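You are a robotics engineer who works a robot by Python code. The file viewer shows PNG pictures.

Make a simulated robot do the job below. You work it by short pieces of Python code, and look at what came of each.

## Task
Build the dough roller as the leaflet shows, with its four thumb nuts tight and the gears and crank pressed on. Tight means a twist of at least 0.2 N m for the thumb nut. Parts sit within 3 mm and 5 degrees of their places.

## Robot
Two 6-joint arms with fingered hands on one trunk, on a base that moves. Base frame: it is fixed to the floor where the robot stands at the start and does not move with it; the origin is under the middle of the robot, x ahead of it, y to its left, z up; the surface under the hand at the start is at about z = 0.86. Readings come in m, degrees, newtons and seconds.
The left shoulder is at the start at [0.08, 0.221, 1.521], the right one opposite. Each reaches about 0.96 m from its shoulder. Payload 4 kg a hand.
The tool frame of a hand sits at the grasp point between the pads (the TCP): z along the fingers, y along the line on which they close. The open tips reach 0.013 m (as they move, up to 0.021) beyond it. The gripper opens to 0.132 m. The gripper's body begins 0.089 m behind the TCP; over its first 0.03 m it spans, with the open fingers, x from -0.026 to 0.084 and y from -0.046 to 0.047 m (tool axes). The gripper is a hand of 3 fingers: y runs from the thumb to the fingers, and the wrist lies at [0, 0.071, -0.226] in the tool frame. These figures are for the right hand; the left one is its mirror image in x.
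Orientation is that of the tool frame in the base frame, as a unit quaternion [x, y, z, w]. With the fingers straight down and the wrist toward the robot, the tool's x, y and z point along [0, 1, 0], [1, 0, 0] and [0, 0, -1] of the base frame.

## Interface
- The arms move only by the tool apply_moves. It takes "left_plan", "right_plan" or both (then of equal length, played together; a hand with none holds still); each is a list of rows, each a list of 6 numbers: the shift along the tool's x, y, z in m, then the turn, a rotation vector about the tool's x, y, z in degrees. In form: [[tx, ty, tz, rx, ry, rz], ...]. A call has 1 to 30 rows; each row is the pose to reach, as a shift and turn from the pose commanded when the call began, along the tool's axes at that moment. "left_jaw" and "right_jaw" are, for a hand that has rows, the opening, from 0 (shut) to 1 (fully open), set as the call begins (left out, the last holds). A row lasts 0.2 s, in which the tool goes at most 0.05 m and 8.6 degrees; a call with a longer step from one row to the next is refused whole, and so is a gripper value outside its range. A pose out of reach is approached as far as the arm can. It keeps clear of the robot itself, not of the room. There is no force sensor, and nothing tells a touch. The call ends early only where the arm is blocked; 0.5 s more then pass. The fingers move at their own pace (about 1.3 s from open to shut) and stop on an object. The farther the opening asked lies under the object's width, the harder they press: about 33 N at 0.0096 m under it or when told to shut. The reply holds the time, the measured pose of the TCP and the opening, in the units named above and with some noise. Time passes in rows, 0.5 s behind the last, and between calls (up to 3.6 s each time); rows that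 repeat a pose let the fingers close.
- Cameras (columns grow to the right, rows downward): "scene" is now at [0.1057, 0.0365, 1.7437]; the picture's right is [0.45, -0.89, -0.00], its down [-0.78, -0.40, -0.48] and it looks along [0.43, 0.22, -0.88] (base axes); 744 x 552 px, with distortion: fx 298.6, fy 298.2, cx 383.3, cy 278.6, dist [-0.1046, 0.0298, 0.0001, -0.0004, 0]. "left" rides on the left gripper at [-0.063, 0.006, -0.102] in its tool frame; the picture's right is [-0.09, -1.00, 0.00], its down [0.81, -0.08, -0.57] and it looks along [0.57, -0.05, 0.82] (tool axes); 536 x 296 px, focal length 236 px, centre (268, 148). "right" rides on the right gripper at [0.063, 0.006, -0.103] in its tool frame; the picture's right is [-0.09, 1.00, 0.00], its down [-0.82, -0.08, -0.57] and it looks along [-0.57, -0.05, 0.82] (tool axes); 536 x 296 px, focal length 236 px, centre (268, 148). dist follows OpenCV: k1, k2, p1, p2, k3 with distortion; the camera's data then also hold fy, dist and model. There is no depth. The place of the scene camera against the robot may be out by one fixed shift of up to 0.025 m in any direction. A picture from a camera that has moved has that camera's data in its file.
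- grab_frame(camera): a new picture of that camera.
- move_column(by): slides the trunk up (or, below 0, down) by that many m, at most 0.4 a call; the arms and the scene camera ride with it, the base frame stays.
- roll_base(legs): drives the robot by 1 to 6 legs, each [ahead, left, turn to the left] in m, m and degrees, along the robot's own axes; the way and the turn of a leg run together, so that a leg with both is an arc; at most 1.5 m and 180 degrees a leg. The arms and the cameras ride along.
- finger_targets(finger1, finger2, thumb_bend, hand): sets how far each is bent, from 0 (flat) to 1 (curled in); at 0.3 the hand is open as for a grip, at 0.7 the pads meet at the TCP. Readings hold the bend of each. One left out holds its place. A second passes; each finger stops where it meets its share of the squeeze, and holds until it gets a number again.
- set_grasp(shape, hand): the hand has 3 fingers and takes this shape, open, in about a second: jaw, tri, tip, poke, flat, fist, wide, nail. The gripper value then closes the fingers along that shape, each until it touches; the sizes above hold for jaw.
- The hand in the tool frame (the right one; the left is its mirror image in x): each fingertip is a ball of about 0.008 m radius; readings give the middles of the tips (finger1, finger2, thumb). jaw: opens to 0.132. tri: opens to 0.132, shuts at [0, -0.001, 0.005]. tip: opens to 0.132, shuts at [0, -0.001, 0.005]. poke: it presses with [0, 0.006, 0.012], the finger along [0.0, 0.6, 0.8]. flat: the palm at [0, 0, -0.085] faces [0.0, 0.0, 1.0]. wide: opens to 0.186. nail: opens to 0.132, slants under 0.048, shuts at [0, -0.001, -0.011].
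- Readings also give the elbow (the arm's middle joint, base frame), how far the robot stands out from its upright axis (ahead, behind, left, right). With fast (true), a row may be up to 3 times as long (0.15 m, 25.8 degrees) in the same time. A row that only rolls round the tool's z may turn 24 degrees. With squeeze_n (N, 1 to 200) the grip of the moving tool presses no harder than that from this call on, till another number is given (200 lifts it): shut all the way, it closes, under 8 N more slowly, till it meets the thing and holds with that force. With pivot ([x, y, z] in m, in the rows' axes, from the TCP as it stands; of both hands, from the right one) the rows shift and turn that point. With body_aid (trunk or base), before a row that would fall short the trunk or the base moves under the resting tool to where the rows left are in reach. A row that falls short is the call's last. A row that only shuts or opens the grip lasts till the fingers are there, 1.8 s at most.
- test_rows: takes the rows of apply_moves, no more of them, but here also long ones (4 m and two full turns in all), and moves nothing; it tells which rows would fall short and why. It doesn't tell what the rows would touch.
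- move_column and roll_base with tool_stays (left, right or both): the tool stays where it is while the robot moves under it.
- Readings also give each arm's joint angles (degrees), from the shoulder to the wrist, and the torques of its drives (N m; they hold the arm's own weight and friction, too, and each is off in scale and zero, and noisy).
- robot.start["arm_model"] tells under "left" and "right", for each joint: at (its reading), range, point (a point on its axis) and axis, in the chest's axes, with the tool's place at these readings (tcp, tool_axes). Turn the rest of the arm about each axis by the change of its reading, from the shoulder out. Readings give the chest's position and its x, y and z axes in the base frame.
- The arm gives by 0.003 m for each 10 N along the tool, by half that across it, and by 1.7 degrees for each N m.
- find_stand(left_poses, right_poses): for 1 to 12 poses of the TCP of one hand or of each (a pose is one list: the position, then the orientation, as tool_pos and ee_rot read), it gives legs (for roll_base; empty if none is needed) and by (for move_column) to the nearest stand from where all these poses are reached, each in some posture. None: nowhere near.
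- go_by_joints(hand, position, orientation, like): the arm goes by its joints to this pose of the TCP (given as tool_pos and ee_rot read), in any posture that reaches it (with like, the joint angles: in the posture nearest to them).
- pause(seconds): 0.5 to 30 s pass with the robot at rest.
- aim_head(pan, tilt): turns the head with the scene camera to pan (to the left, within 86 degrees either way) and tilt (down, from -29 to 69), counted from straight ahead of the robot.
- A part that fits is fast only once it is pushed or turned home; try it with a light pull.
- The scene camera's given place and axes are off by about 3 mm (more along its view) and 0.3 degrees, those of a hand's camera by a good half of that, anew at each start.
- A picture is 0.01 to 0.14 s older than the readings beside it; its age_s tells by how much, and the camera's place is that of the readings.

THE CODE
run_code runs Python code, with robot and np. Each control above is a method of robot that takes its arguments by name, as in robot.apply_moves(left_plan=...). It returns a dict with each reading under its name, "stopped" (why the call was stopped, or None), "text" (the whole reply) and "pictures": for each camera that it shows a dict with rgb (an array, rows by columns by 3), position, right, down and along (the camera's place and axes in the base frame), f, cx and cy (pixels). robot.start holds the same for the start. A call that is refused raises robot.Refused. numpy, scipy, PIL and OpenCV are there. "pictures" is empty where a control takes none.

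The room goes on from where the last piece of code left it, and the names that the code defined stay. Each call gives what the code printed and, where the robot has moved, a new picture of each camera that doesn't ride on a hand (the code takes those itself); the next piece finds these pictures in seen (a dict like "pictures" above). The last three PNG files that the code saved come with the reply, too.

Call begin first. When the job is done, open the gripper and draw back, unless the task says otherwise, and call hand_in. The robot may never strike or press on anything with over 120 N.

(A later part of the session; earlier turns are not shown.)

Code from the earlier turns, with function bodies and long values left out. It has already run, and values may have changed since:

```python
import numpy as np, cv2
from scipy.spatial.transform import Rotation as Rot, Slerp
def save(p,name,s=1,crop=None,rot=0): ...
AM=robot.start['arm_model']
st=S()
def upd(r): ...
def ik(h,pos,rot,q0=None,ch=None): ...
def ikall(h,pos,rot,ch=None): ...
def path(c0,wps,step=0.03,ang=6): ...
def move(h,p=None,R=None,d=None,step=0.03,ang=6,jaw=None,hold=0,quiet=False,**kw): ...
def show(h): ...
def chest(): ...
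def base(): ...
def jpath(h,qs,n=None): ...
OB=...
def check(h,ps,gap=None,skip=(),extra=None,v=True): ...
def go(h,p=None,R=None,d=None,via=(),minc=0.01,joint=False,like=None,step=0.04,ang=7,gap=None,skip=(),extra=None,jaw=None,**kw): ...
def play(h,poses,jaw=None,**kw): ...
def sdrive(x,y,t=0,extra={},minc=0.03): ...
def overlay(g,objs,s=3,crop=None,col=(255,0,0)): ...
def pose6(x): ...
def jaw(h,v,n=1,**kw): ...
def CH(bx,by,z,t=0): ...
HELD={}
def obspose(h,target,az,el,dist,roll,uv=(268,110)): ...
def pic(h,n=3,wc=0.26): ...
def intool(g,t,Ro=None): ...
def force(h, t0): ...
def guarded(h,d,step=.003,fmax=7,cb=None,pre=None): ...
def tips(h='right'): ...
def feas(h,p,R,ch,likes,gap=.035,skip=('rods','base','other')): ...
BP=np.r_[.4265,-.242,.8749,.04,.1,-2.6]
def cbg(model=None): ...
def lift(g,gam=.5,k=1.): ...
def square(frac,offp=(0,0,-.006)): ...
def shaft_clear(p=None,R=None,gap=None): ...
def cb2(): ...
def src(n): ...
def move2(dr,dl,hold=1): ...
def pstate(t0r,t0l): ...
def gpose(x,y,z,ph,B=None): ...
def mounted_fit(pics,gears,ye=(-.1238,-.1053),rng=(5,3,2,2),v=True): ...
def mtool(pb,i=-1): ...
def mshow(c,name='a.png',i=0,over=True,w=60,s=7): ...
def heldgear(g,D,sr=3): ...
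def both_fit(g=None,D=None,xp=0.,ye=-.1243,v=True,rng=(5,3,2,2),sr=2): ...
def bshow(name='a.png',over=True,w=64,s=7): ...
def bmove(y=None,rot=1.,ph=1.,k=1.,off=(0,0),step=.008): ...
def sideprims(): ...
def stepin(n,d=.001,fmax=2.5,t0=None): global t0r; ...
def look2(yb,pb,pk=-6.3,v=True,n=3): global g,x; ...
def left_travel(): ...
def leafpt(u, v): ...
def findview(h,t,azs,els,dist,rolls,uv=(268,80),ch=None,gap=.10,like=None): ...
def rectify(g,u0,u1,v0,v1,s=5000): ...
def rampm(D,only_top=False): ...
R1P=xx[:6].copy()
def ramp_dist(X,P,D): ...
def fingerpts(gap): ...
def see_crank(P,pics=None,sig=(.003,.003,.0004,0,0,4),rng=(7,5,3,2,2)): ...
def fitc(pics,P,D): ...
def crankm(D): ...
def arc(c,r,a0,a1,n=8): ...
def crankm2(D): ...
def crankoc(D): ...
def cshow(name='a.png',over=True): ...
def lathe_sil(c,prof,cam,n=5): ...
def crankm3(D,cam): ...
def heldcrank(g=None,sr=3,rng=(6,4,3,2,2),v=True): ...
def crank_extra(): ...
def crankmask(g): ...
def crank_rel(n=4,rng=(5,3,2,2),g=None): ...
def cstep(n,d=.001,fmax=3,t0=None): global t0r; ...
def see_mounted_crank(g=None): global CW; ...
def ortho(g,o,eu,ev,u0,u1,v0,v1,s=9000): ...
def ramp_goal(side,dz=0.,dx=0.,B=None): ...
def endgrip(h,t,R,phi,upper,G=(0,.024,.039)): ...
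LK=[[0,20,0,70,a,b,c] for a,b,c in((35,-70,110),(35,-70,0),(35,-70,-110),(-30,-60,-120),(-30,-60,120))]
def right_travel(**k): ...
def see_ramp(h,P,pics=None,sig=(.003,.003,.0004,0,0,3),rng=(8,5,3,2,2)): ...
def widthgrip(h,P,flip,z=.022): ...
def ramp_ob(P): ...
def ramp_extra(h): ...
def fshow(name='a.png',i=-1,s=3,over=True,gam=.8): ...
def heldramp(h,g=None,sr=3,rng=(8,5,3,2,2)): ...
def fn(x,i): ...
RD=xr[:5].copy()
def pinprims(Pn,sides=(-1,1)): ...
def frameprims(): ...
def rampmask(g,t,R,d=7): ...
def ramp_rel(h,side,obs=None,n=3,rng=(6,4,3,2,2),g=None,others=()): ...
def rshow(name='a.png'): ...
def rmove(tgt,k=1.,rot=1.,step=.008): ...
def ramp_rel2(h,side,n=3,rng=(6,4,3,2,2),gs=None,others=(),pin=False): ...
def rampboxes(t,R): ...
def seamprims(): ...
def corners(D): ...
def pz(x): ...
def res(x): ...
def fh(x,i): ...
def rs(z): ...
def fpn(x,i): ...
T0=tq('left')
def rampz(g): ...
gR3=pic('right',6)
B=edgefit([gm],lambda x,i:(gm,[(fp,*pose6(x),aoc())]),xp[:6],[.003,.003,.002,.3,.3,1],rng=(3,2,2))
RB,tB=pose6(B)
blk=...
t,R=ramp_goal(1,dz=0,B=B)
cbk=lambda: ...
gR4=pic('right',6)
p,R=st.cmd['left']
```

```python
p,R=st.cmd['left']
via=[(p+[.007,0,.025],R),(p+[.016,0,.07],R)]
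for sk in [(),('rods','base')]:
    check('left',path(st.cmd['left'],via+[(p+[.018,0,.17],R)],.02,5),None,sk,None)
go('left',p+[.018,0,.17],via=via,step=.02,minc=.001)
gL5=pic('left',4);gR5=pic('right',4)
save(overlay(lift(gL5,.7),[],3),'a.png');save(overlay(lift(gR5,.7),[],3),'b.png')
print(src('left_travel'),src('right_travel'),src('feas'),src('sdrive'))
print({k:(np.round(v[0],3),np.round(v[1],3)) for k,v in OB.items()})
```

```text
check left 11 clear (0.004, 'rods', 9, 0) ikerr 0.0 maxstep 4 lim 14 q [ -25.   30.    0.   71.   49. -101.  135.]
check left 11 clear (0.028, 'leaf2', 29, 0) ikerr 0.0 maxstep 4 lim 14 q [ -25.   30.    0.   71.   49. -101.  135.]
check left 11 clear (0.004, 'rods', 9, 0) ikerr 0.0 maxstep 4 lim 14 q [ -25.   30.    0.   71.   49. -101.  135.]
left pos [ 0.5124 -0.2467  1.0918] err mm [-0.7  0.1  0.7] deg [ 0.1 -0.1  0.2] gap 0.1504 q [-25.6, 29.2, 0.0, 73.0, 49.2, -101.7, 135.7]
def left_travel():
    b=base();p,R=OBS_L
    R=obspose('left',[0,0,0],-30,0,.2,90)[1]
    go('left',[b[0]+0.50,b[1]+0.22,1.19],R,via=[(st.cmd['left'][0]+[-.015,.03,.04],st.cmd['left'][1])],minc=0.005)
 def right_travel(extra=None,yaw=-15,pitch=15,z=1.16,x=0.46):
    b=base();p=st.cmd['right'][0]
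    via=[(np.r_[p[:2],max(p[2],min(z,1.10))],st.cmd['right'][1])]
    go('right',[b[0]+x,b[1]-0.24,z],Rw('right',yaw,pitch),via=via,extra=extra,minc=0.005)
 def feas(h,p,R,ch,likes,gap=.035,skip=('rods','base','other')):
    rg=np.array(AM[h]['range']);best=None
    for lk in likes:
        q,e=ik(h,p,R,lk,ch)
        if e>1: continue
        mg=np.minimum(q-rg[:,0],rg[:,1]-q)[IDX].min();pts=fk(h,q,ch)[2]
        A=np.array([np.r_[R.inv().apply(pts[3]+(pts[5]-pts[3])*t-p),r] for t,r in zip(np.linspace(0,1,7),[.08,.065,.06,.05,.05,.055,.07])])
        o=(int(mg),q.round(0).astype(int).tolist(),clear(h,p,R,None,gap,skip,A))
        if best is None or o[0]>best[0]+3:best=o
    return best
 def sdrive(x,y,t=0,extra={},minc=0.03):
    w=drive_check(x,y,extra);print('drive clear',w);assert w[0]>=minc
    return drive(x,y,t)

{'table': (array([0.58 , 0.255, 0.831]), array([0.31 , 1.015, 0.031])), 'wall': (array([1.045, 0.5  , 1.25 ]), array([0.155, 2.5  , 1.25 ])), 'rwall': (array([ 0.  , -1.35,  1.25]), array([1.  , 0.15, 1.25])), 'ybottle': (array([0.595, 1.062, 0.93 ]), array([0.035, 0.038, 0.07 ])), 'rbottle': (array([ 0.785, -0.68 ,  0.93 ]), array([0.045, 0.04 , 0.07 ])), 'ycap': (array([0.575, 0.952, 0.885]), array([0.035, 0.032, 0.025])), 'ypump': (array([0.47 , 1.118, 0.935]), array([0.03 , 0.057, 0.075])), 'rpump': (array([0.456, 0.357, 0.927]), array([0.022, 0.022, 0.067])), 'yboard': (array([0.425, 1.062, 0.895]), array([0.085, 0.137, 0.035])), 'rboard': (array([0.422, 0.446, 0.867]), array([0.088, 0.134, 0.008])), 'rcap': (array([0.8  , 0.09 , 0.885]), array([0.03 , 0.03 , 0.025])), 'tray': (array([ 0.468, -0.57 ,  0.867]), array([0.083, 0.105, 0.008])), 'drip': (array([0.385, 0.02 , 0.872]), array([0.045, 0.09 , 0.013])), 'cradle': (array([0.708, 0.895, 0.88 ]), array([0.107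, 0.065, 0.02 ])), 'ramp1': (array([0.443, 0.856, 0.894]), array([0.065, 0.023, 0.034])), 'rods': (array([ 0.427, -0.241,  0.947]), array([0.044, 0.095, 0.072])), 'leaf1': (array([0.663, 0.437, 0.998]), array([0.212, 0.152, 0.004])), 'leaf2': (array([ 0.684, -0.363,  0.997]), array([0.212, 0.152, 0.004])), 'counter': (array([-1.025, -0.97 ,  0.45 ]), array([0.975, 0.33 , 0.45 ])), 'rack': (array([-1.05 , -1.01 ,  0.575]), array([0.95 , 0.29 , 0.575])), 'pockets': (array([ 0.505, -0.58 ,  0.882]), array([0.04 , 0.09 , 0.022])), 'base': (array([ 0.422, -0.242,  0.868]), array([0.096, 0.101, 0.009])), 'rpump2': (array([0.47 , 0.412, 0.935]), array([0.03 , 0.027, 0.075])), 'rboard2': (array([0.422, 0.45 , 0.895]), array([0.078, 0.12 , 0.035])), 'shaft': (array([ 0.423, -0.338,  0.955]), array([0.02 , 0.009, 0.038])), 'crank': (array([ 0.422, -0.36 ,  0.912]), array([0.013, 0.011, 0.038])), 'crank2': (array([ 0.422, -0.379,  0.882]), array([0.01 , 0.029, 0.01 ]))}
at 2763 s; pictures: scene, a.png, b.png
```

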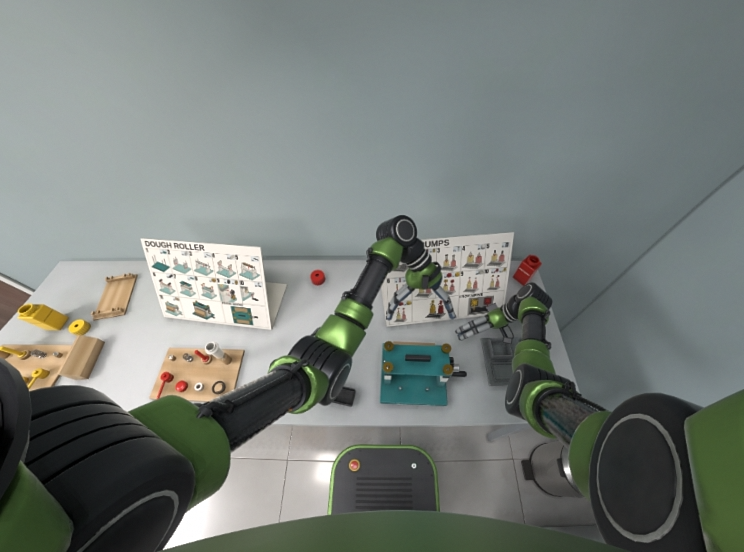

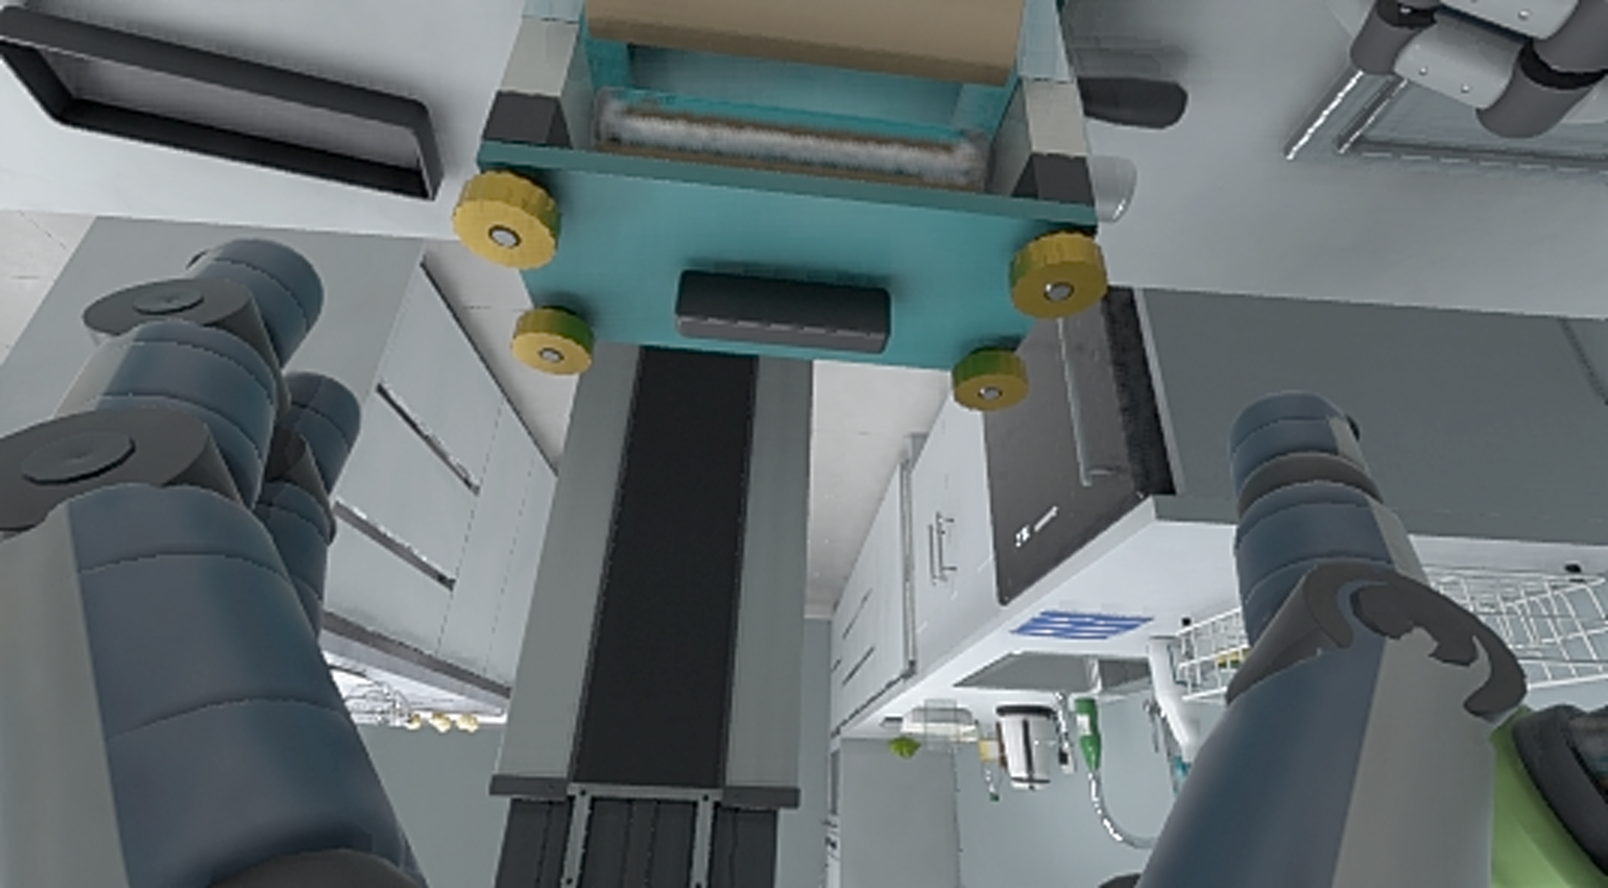

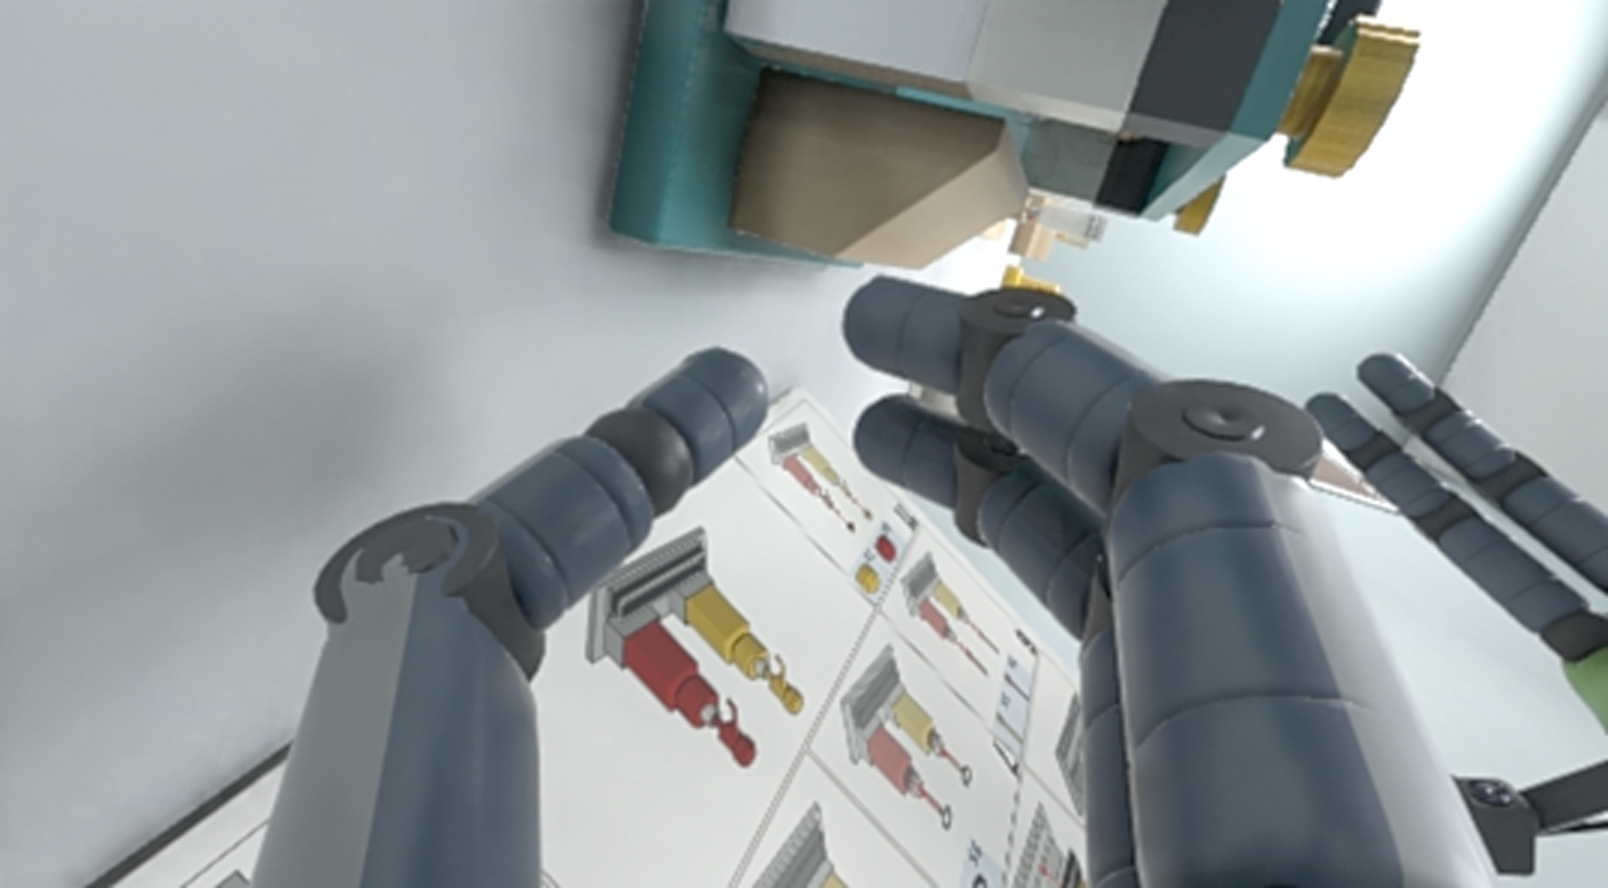

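```python
t,R=ramp_goal(1);OB['rampF']=ramp_ob(np.r_[t,0,0,BP[5]-90])
print(src('CH'),LK,src('clear'),src('ikall'),src('drive_check'))
print(AM['left']['range'],chest(),base())
```

```text
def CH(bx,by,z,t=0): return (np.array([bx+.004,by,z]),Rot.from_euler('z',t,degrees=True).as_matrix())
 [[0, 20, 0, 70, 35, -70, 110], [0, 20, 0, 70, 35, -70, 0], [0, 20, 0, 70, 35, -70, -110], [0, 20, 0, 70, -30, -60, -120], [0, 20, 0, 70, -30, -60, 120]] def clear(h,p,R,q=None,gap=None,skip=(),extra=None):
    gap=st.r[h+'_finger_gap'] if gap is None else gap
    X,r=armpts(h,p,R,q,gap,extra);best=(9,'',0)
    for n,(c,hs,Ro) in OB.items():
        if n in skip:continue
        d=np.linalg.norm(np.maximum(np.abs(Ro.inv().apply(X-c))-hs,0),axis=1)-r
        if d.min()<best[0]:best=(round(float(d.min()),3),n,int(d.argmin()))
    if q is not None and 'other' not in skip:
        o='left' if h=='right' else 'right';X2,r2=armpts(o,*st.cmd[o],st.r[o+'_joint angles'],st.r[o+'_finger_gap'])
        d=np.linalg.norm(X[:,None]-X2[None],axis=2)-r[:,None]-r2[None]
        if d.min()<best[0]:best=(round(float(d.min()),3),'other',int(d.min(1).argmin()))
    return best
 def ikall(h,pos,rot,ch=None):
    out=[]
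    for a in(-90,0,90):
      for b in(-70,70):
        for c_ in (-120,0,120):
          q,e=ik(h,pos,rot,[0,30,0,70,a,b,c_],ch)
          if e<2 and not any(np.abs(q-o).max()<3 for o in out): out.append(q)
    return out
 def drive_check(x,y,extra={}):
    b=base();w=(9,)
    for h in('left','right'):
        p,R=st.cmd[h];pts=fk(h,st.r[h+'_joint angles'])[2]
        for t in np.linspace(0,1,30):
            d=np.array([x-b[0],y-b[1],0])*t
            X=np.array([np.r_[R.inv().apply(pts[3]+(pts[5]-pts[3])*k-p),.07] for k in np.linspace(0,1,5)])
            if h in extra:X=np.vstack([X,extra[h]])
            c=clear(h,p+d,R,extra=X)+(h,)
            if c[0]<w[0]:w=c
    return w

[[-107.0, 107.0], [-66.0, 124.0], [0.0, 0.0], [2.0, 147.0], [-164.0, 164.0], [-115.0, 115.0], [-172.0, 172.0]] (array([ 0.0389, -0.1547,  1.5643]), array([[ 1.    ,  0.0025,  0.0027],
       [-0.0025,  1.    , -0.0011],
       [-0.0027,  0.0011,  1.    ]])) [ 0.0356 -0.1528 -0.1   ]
at 2763 s; pictures: none, as the robot has not moved
```

```python
R1,t1=pose6(R1P);tn,Rn=ramp_goal(-1)
LK2=LK+[[0,20,0,70,90,-70,0],[0,20,0,70,-90,-70,0],[0,20,0,100,0,-70,60],[0,20,0,100,0,-70,-60]]
for h,up in(('left',0),('right',1),('right',0),('left',1)):
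  for phi in((27,) if not up else (35,)):
    p,R=endgrip(h,t1,R1,phi,up);out=[]
    for bx in(-.25,-.12,0,.1):
        for by in(.3,.45,.6,.75,.9,1.05):
            for z in(1.45,1.56):
                o=feas(h,p,R,CH(bx,by,z),LK,gap=.15,skip=('ramp1','other'))
                if o: out.append((o[0],bx,by,z,o[1],o[2]))
    out.sort(key=lambda o:-o[0]);print('PICK',h,up,phi);[print('  ',o) for o in out[:4]]
    p,R=endgrip(h,tn,Rn,phi,up);out=[]
    for bx in(-.3,-.2,-.1,0):
        for by in(-.28,-.15,0):
            for z in(1.4,1.48,1.56):
                o=feas(h,p,R,CH(bx,by,z),LK,gap=.15,skip=('other',))
                if o: out.append((o[0],bx,by,z,o[1],o[2]))
    out.sort(key=lambda o:-o[0]);print('PLACE',h,up,phi);[print('  ',o) for o in out[:4]]
```

```text
PICK left 0 27
   (10, 0, 0.3, 1.56, [28, 24, 0, 50, -36, -105, -12], (0.022, 'table', 0))
   (8, 0.1, 0.3, 1.56, [35, 8, 0, 73, -40, -106, -22], (0.022, 'table', 0))
   (2, -0.12, 0.3, 1.45, [23, 43, 0, 36, -34, -112, -11], (0.022, 'table', 0))
PLACE left 0 27
   (38, -0.3, -0.28, 1.56, [-27, 29, 0, 44, -48, -77, -42], (0.004, 'rods', 9))
   (28, -0.2, -0.28, 1.56, [-33, 12, 0, 71, 133, 87, 136], (0.004, 'rods', 9))
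   (27, -0.3, -0.28, 1.48, [-27, 25, 0, 65, 133, 88, 126], (0.004, 'rods', 9))
   (27, -0.3, -0.15, 1.48, [-38, 41, 0, 37, 134, 88, 142], (0.004, 'rods', 9))
PICK right 1 35
   (28, 0.1, 0.45, 1.45, [-55, 44, 0, 31, 51, -85, 27], (0.021, 'table', 9))
   (24, 0.1, 0.6, 1.56, [-45, 23, 0, 48, 49, -90, 18], (0.021, 'table', 9))
   (10, 0, 0.6, 1.45, [-38, 32, 0, 53, 48, -104, 24], (0.021, 'table', 9))
   (10, 0, 0.75, 1.56, [-24, 22, 0, 50, 40, -105, 4], (0.021, 'table', 9))
PLACE right 1 35
   (69, -0.2, -0.28, 1.56, [-30, 4, 0, 77, 31, -37, 92], (0.005, 'rods', 0))
   (66, -0.3, -0.28, 1.48, [-24, 17, 0, 74, 31, -48, 92], (0.005, 'rods', 0))
   (63, -0.3, -0.15, 1.56, [-9, 13, 0, 66, 47, -49, 65], (0.005, 'rods', 0))
   (61, -0.2, -0.15, 1.56, [-11, -3, 0, 86, 44, -49, 71], (0.005, 'rods', 0))
PICK right 0 27
   (56, 0, 0.6, 1.56, [-50, 18, 0, 60, -22, -34, -112], (0.022, 'table', 0))
   (51, 0.1, 0.75, 1.56, [-47, -12, 0, 94, -15, -37, -121], (0.022, 'table', 0))
   (50, 0, 0.6, 1.45, [-50, 15, 0, 83, -15, -52, -121], (0.022, 'table', 0))
   (46, 0.1, 0.6, 1.45, [-61, 6, 0, 94, -23, -58, -110], (0.022, 'table', 0))
PLACE right 0 27
   (45, -0.3, 0, 1.56, [-7, 18, 0, 62, -48, -69, -57], (0.004, 'rods', 9))
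   (41, -0.2, 0, 1.56, [-9, 1, 0, 84, -46, -74, -60], (0.004, 'rods', 9))
   (38, -0.1, 0, 1.56, [-12, -14, 0, 99, -47, -76, -58], (0.004, 'rods', 9))
   (37, 0, 0, 1.56, [-18, -28, 0, 109, -48, -78, -50], (0.004, 'rods', 9))
PICK left 1 35
   (46, 0.1, 0.3, 1.56, [44, -13, 0, 92, 6, -29, 125], (0.021, 'table', 9))
   (38, -0.12, 0.75, 1.56, [-31, 23, 0, 48, 125, 64, 46], (0.021, 'table', 9))
   (36, 0, 0.75, 1.56, [-40, 5, 0, 74, 128, 75, 45], (0.021, 'table', 9))
   (36, 0.1, 0.6, 1.56, [-27, -21, 0, 98, 128, 64, 38], (0.021, 'table', 9))
PLACE left 1 35
   (70, -0.2, -0.15, 1.56, [-34, 8, 0, 73, 33, -37, 90], (0.005, 'rods', 0))
   (67, -0.3, -0.15, 1.48, [-27, 20, 0, 69, 33, -48, 89], (0.005, 'rods', 0))
   (63, -0.2, -0.28, 1.56, [-16, -1, 0, 83, 44, -49, 71], (0.005, 'rods', 0))
   (60, -0.3, -0.28, 1.56, [-13, 15, 0, 63, 48, -48, 64], (0.005, 'rods', 0))
at 2763 s; pictures: none, as the robot has not moved
```

```python
print(src('obspose'),src('jpath'),src('check'),src('armpts'))
b=base()
R=obspose('left',[0,0,0],-30,0,.2,90)[1]
print([q.round(0) for q in ikall('left',[b[0]+0.50,b[1]+0.22,1.19],R)])
p,R=endgrip('right',t1,R1,27,0);print(p,R.as_matrix().round(2))
for bx in(-.1,0,.04):
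    for by in(.6,.7,.8,.9):
        print(bx,by,[feas('right',p+[0,0,dz],R,CH(bx,by,1.56),[[-50,18,0,60,-22,-34,-112]],gap=.15,skip=('ramp1','other','table')) for dz in(0,.2)])
print(st.r['right_joint angles'],st.cmd['right'][1].as_matrix().round(2))
```

```text
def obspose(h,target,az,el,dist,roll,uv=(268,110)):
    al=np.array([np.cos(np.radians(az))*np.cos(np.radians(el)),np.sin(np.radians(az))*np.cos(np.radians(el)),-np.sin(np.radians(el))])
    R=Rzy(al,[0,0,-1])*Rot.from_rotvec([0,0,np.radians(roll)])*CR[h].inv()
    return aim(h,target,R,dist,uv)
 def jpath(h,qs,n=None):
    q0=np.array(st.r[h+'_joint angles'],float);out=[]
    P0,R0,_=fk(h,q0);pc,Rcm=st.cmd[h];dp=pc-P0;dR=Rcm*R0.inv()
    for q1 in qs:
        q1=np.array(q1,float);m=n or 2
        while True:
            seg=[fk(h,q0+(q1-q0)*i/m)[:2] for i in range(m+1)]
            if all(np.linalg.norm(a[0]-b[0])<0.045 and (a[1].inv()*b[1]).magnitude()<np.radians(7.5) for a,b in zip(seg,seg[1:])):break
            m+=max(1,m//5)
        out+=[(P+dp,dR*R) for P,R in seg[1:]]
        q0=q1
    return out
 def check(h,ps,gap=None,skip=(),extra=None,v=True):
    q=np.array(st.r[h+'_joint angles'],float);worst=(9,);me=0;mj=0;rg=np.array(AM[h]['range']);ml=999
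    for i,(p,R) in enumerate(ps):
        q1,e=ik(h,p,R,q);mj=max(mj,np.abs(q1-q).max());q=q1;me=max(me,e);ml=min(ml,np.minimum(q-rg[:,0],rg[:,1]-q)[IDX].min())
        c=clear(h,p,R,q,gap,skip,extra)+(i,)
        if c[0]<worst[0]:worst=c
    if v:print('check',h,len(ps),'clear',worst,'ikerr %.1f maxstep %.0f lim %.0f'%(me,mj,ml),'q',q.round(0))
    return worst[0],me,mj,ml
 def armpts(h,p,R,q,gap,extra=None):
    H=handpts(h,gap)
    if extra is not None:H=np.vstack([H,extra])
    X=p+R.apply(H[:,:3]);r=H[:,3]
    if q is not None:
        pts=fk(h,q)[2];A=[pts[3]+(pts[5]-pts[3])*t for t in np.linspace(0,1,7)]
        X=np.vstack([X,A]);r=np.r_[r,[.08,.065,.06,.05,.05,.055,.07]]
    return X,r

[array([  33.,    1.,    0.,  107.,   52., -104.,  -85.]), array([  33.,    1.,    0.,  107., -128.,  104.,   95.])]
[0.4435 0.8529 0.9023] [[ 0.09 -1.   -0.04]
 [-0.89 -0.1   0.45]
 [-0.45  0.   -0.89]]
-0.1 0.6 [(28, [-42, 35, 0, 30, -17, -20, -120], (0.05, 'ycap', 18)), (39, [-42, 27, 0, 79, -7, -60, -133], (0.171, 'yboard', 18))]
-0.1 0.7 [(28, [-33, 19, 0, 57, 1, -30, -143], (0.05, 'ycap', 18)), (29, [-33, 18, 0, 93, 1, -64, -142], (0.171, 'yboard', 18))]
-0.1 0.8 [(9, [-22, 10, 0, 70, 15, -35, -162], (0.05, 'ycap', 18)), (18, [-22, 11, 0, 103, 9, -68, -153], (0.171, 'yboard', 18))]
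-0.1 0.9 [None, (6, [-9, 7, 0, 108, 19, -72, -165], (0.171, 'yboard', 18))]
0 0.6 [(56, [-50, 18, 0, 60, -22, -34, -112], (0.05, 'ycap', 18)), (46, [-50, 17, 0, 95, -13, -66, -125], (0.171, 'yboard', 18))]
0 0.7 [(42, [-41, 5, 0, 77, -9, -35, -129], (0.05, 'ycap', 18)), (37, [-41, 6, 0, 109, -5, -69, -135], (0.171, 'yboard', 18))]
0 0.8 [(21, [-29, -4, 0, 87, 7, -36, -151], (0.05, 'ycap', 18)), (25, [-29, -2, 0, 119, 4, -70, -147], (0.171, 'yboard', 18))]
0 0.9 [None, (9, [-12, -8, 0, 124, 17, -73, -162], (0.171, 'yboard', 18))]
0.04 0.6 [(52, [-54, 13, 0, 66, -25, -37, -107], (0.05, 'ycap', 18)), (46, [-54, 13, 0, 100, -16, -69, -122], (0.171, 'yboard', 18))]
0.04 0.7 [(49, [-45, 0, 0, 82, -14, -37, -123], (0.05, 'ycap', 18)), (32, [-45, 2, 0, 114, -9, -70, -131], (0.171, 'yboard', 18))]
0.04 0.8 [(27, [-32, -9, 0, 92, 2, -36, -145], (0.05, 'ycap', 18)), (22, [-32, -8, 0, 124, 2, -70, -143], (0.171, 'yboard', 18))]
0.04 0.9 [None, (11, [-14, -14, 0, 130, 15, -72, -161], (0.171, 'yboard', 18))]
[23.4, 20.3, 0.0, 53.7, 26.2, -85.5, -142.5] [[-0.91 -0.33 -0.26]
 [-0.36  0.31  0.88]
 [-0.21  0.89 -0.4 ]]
at 2763 s; pictures: none, as the robot has not moved
```

```python
upd(robot.set_grasp(shape='jaw',hand='left'));jaw('left',.1,1)
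qa=[15,12,0,105,49,-100,136];qb=[48,5,0,112,50,-98,-85]
ps=jpath('left',[qa,qb]);print(len(ps),np.array([p for p,R in ps]).min(0).round(3),np.array([p for p,R in ps]).max(0).round(3),ps[-1][0])
c=check('left',ps)
```

```text
39 [ 0.534 -0.209  1.092] [0.655 0.227 1.248] [0.5567 0.2144 1.2422]
check left 39 clear (0.051, 'leaf1', 0, 19) ikerr 0.0 maxstep 7 lim 14 q [ 47.   5.   0. 111.  50. -98. -85.]
at 2767 s; pictures: scene
```

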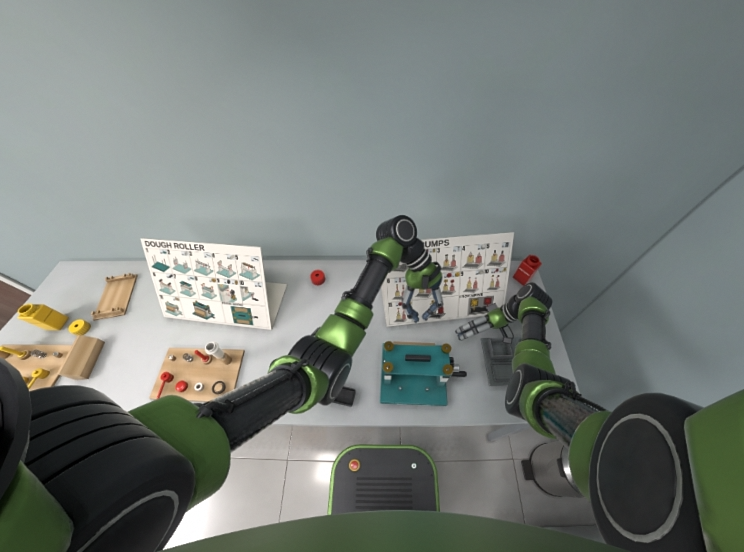

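```python
qa=[5,2,0,115,49,-100,136];qb=[55,-3,0,120,45,-98,-85]
ps=jpath('left',[qa,qb]);print(len(ps),np.array([p for p,R in ps]).min(0).round(3),np.array([p for p,R in ps]).max(0).round(3),ps[-1][0])
c=check('left',ps)
assert c[0]>.05
play('left',ps,None);show('left')
pk,Rk=endgrip('right',t1,R1,27,0);b=base()
p0,R0=st.cmd['right']
tgt=np.array([b[0]+.44,b[1]-.12,1.13])
print(ik('right',tgt,Rk,[-10,10,0,100,10,-70,-150]))
print(ik('right',tgt,Rot.from_euler('z',-30,degrees=True)*Rk,[-10,10,0,100,10,-70,-150]))
```

```text
32 [ 0.491 -0.205  1.085] [0.607 0.235 1.226] [0.5046 0.2351 1.2188]
check left 32 clear (0.067, 'rods', 9, 1) ikerr 0.0 maxstep 8 lim 14 q [ 54.  -3.   0. 119.  45. -98. -85.]
left pos [0.504 0.235 1.22 ] err mm [-0.7 -0.1  1.2] deg [ 0.2  0.2 -0. ] gap 0.014 q [54.8, -2.9, 0.0, 120.2, 44.9, -98.3, -84.7]
(array([   0.9758,   -7.3995,    0.    ,  128.0484,   25.2577,  -80.5608, -171.7661]), 3.3479314236508254e-13)
(array([  -8.7467,  -14.3187,    0.    ,  134.2467,   -3.4588,  -73.2005, -137.5242]), 2.2153119495730989e-13)
at 2775 s; pictures: scene
```

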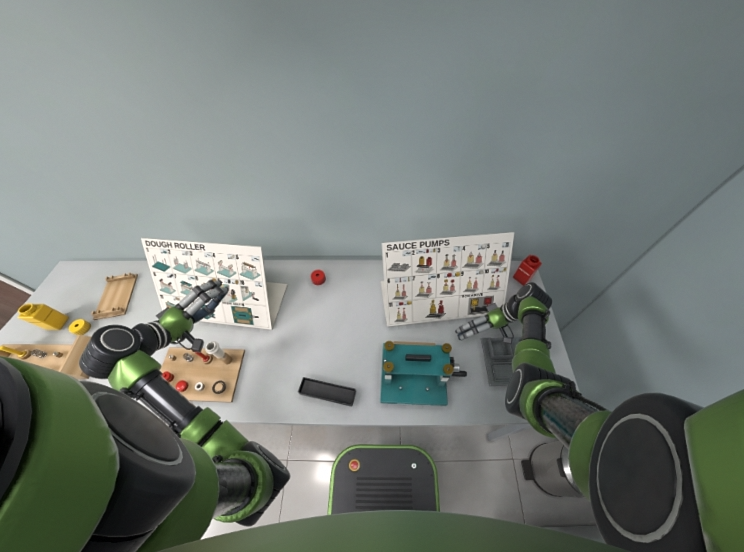

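```python
p0,R0=st.cmd['right'];b=base()
Rtr=Rot.from_euler('z',-35,degrees=True)*Rk
go('right',[b[0]+.47,b[1]-.13,1.14],Rtr,via=[(p0+[-.01,-.02,.06],R0),(p0+[-.02,-.02,.18],R0)],minc=.01)
sdrive(0.0,0.66)
print(base(),chest()[0])
```

```text
check right 16 clear (0.042, 'pockets', 22, 0) ikerr 2.5 maxstep 7 lim 0 q [  -8.  -10.    0.  132.   -7.  -76. -134.]
Traceback (most recent call last):
  File "code323", line 3, in <module>
    go('right',[b[0]+.47,b[1]-.13,1.14],Rtr,via=[(p0+[-.01,-.02,.06],R0),(p0+[-.02,-.02,.18],R0)],minc=.01)
    ~~^^^^^^^^^^^^^^^^^^^^^^^^^^^^^^^^^^^^^^^^^^^^^^^^^^^^^^^^^^^^^^^^^^^^^^^^^^^^^^^^^^^^^^^^^^^^^^^^^^^^^
AssertionError: unsafe path
at 2775 s; pictures: none, as the robot has not moved
```

```python
go('right',d=[-.005,-.015,.05],minc=.01)
qa=[20,12,0,105,15,-95,-140];qb=[-8,-10,0,130,-7,-76,-134]
ps=jpath('right',[qa,qb]);print(np.array([p for p,R in ps]).round(3))
c=check('right',ps)
```

```text
check right 2 clear (0.039, 'pockets', 22, 0) ikerr 0.0 maxstep 6 lim 20 q [  25.   19.    0.   64.   26.  -95. -140.]
right pos [ 0.5229 -0.4084  0.9903] err mm [0.8 0.1 1.1] deg [-0.1 -0.2 -0.2] gap 0.0136 q [25.3, 17.8, 0.0, 66.2, 25.8, -95.2, -139.8]
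[[ 0.536 -0.414  1.009]
 [ 0.549 -0.418  1.032]
 [ 0.559 -0.422  1.057]
 [ 0.566 -0.423  1.086]
 [ 0.571 -0.424  1.117]
 [ 0.563 -0.389  1.108]
 [ 0.552 -0.358  1.104]
 [ 0.538 -0.33   1.104]
 [ 0.522 -0.306  1.109]
 [ 0.503 -0.284  1.119]]
check right 10 clear (0.078, 'rods', 0, 0) ikerr 0.0 maxstep 8 lim 18 q [  -8.  -10.    0.  129.   -7.  -76. -134.]
at 2776 s; pictures: scene
```

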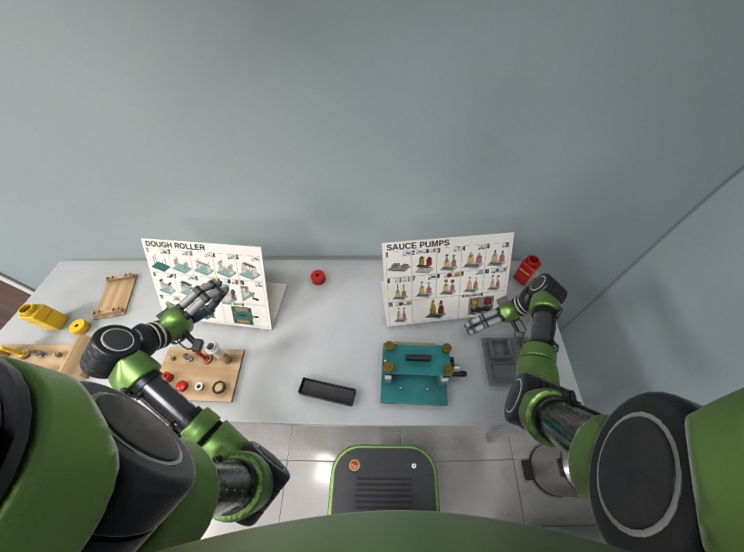

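```python
play('right',ps,None);show('right')
sdrive(0.0,0.66)
print(base(),chest()[0]);show('left');show('right')
```

```text
right pos [ 0.5029 -0.283   1.1201] err mm [-0.5  1.2  1.5] deg [ 0.1 -0.1  0.1] gap 0.0136 q [-7.7, -10.2, 0.0, 130.1, -6.4, -75.9, -134.4]
drive clear (0.082, 'rods', 0, 'right')
base [-0.0038  0.6491 -0.1   ]
[-0.0038  0.6491 -0.1   ] [-0.0006  0.6563  1.5639]
left pos [0.464  1.0448 1.2193] err mm [0. 0. 0.] deg [0. 0. 0.] gap 0.014 q [54.7, -2.9, 0.0, 120.2, 44.8, -98.2, -84.6]
right pos [0.4662 0.5241 1.1203] err mm [0. 0. 0.] deg [0. 0. 0.] gap 0.0136 q [-7.6, -10.2, 0.0, 130.1, -6.4, -75.9, -134.6]
at 2784 s; pictures: scene
```

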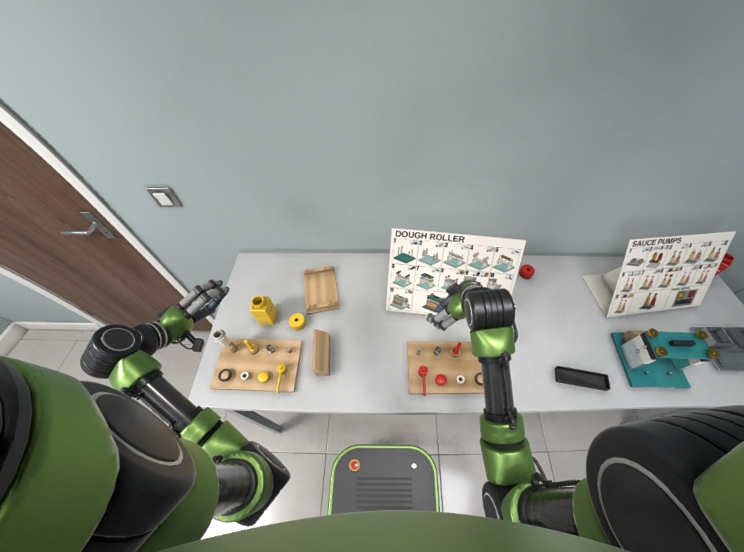

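```python
pk,Rk=endgrip('right',t1,R1,27,0);zk=Rk.apply([0,0,1])
go('right',pk+[0,0,.16]-zk*.02,Rk,minc=.02)
upd(robot.set_grasp(shape='wide',hand='right'));jaw('right',.85,4,squeeze_n=20)
go('right',pk-zk*.07,Rk,minc=.008)
g=pic('right',3)
save(overlay(lift(g,.8),[(rampm(RD),*pose6(R1P),[])],3),'a.png')
```

```text
check right 9 clear (0.134, 'ramp1', 0, 8) ikerr 0.0 maxstep 5 lim 19 q [ -44.    9.    0.  101.   -8.  -64. -131.]
right pos [0.4439 0.844  1.0783] err mm [-0.6  0.1 -1.8] deg [-0.2  0.1  0.1] gap 0.0136 q [-44.8, 8.7, 0.0, 101.2, -8.7, -63.8, -130.4]
check right 3 clear (0.031, 'ramp1', 0, 2) ikerr 0.0 maxstep 7 lim 42 q [ -42.    6.    0.   85.   -8.  -45. -130.]
right pos [0.4462 0.8195 0.9638] err mm [-0.5 -1.8 -0.8] deg [-0.2  0.2  0.3] gap 0.1576 q [-42.2, 5.2, 0.0, 86.3, -8.3, -45.3, -130.2]
at 2791 s; pictures: scene, a.png
```

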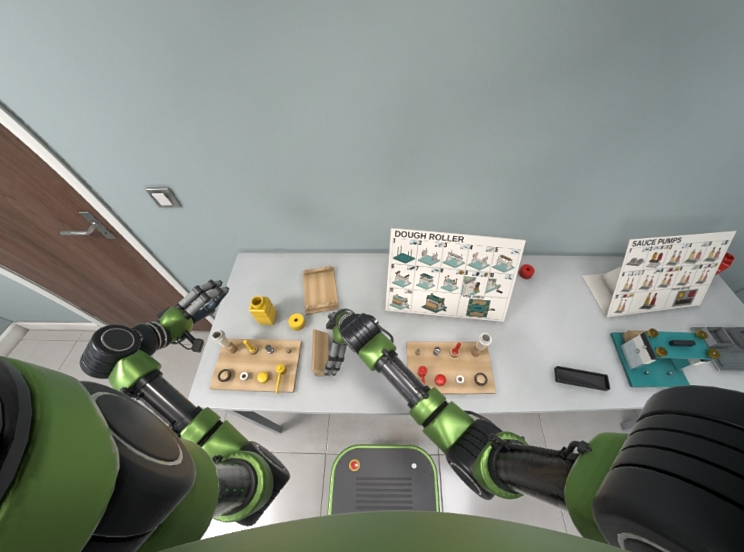

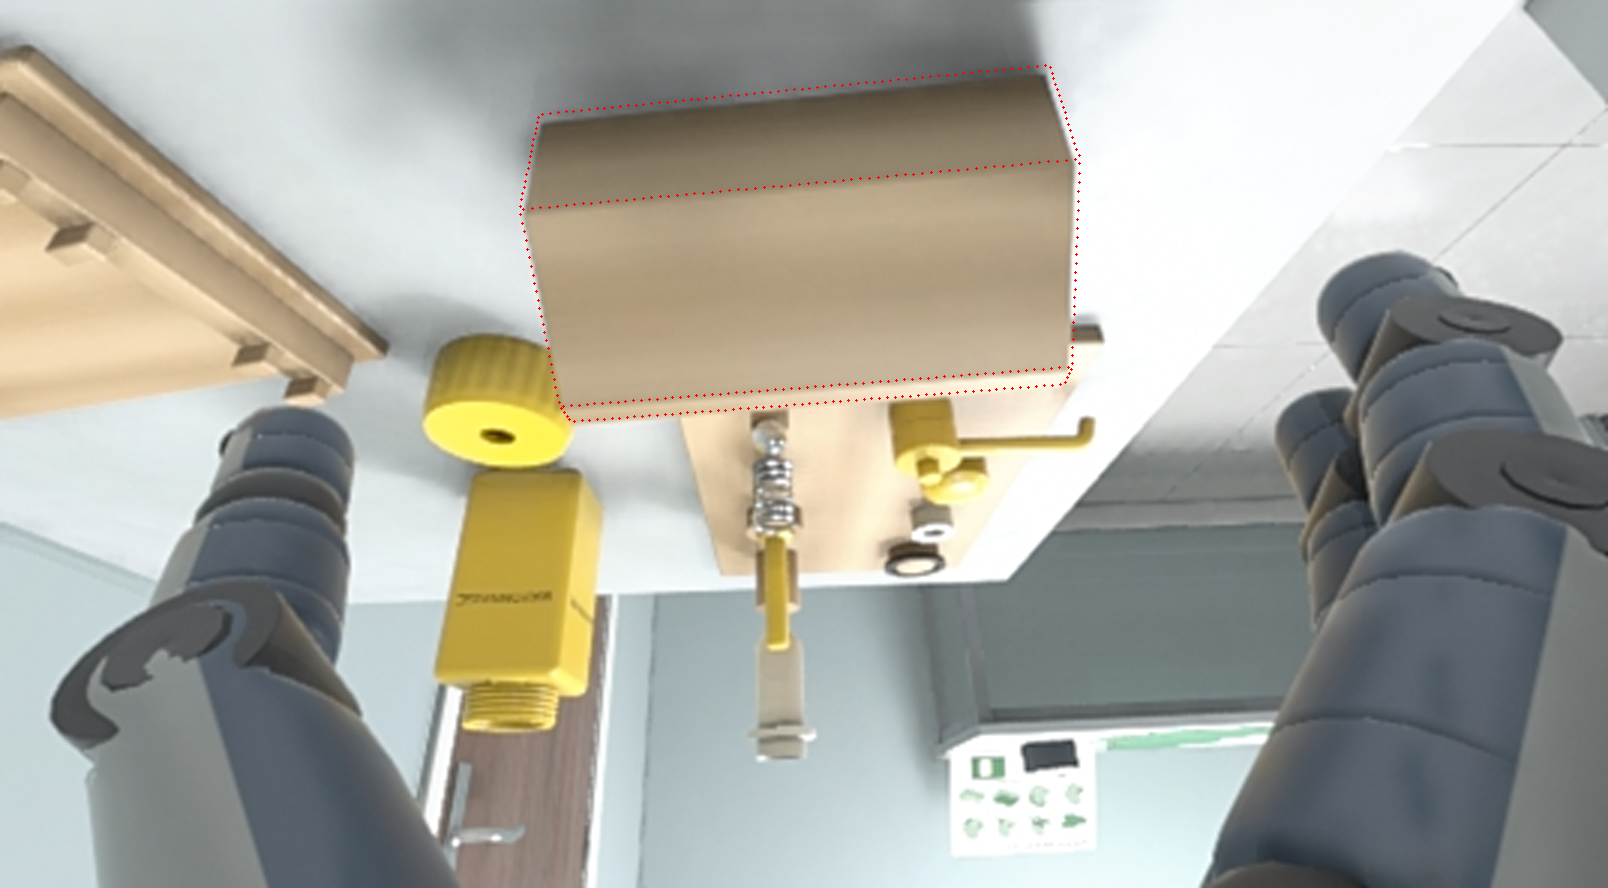

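```python
P=see_ramp('right',R1P,[g],sig=(.003,.003,.001,0,0,2),rng=(5,3,2,2))
R1,t1=pose6(P);pk,Rk=endgrip('right',t1,R1,27,0);zk=Rk.apply([0,0,1]);OB['ramp1']=ramp_ob(P)
go('right',pk-zk*.03,Rk,minc=.002,step=.02,skip=('ramp1',))
P=see_ramp('right',P,sig=(.003,.003,.001,0,0,2),rng=(4,3,2,2))
R1,t1=pose6(P);pk,Rk=endgrip('right',t1,R1,27,0);zk=Rk.apply([0,0,1])
move('right',pk,Rk,step=.012,hold=2)
P=see_ramp('right',P,sig=(.002,.002,.001,0,0,2),rng=(4,3,2,2));fshow('a.png',0)
R1,t1=pose6(P);print(intool(st.g,t1+R1.apply([0,.024,.039]),R1)[0]*1e3,tips('right'))
```

```text
ramp [   0.4411    0.8812    0.8592    0.        0.     -174.3176] sd [0.1 0.1 0.1 0.  0.  0.1] inl 0.88 n 168
check right 3 clear (0.049, 'table', 0, 2) ikerr 0.0 maxstep 5 lim 44 q [ -44.    9.    0.   75.  -12.  -38. -125.]
right pos [0.4447 0.8395 0.9278] err mm [-0.2 -2.5 -0.7] deg [-0.1  0.1  0.2] gap 0.1576 q [-44.4, 8.1, 0.0, 76.7, -12.1, -39.1, -125.1]
ramp [   0.4419    0.8808    0.8594    0.        0.     -174.1495] sd [0.1 0.1 0.1 0.  0.  0.1] inl 0.94 n 155
right pos [0.4443 0.8518 0.9015] err mm [-0.2 -3.3 -0.5] deg [-0.2  0.2  0.1] gap 0.1576 q [-45.7, 10.7, 0.0, 68.7, -15.3, -34.1, -120.9]
ramp [   0.4416    0.8803    0.8598    0.        0.     -174.0912] sd [0.1 0.1 0.1 0.  0.  0.1] inl 0.89 n 157
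[-1.9672 -0.5141  3.6497] [[12.5, 87.4, -3.3], [-13.1, 86.6, -3.3], [-0.1, -87.5, -4.2]]
at 2793 s; pictures: scene, a.png
```

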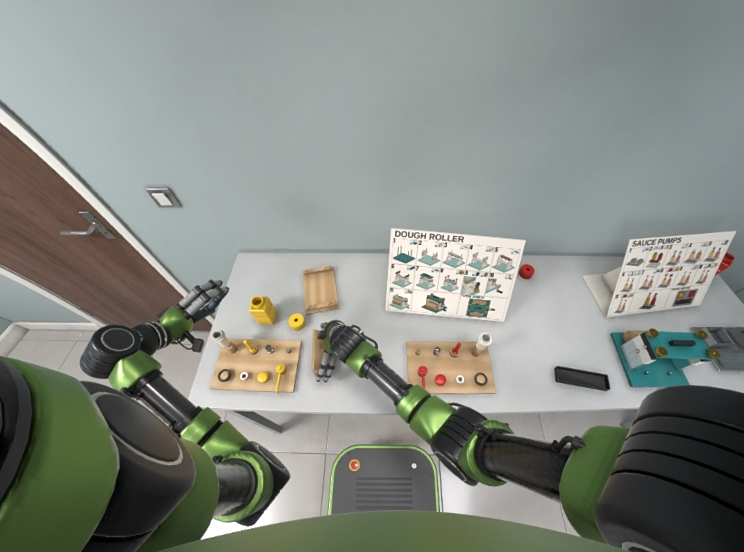

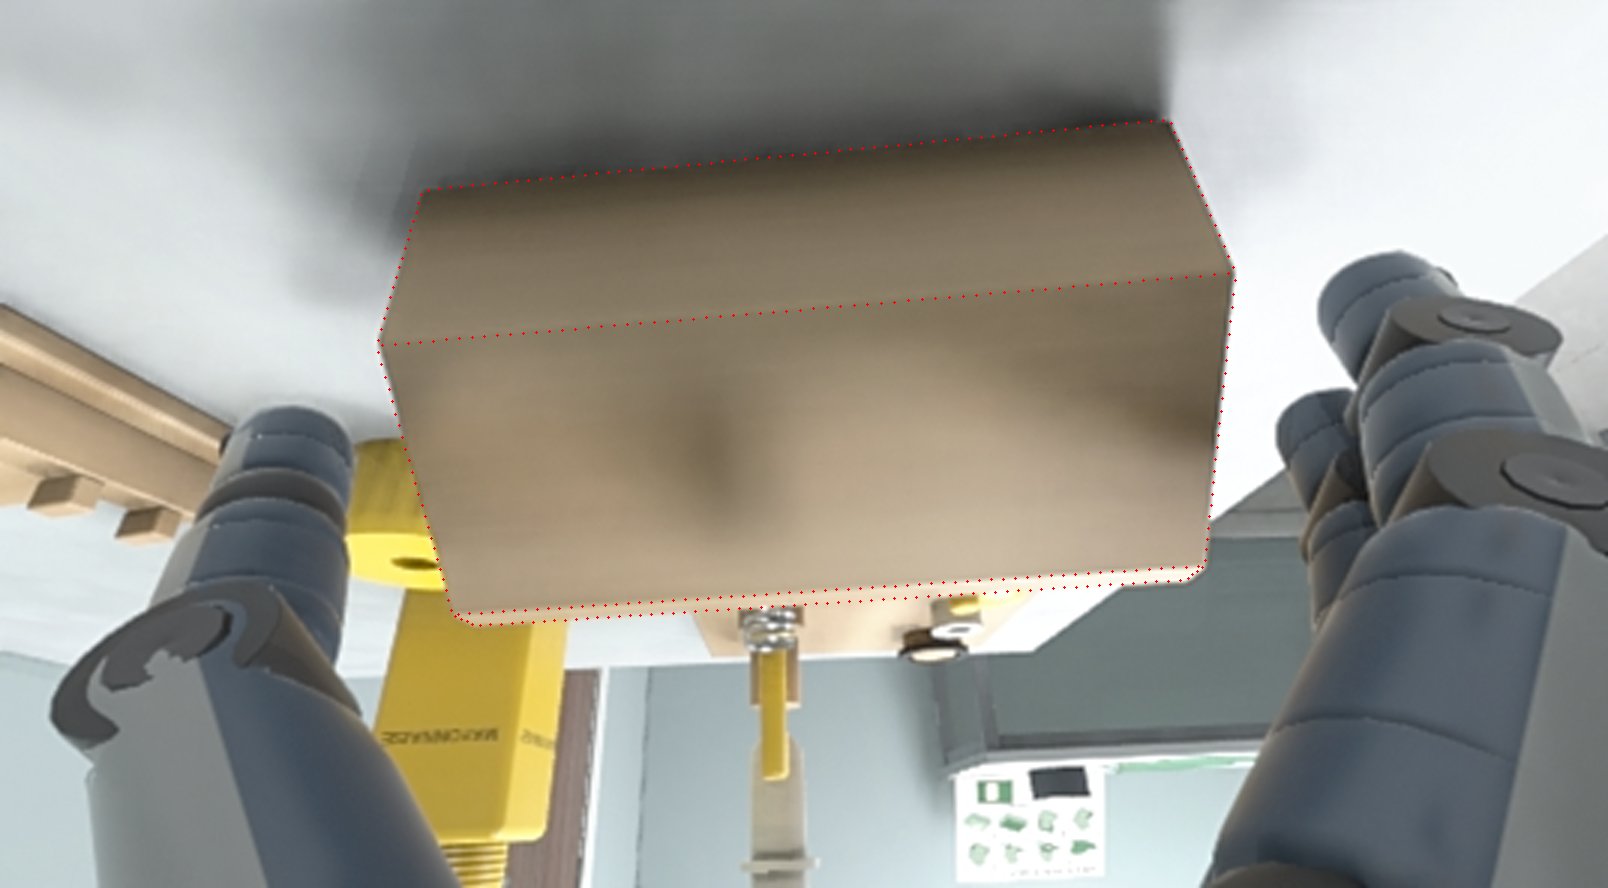

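```python
R=st.cmd['right'][1]
move('right',d=R.apply([-.002,-.0005,0]),hold=2,quiet=True)
P=see_ramp('right',P,sig=(.002,.002,.001,0,0,2),rng=(3,2,2));R1,t1=pose6(P);print(intool(st.g,t1+R1.apply([0,.024,.039]),R1)[0]*1e3)
HELD['right']=intool(st.g,t1,R1)
jaw('right',.55,6,squeeze_n=14);print(tips('right'))
heldramp('right',rng=(4,3,2,2))
move('right',d=[0,0,.03],step=.008,hold=2)
heldramp('right',rng=(4,3,2,2));fshow('a.png',0)
```

```text
ramp [   0.4413    0.8806    0.8598    0.        0.     -174.0316] sd [0.1 0.1 0.1 0.  0.  0.1] inl 0.87 n 159
[-0.2204 -0.3722  3.0393]
[[12.5, 72.3, 5.2], [-12.1, 73.8, 4.5], [0.0, -74.3, 3.8]]
held ramp shift [-1.2  0.4 -0.7 -0.3 -0.1  0.1] inl 0.93 n 123 gap 0.1289
right pos [0.4453 0.8561 0.9326] err mm [ 0.4 -0.8 -0.3] deg [-0.2  0.1 -0.1] gap 0.1289 q [-46.0, 9.8, 0.0, 75.2, -13.8, -39.6, -122.8]
held ramp shift [ 0.  -0.6 -0.7  2.3 -0.2  0.1] inl 0.99 n 140 gap 0.1289
at 2797 s; pictures: scene, a.png
```

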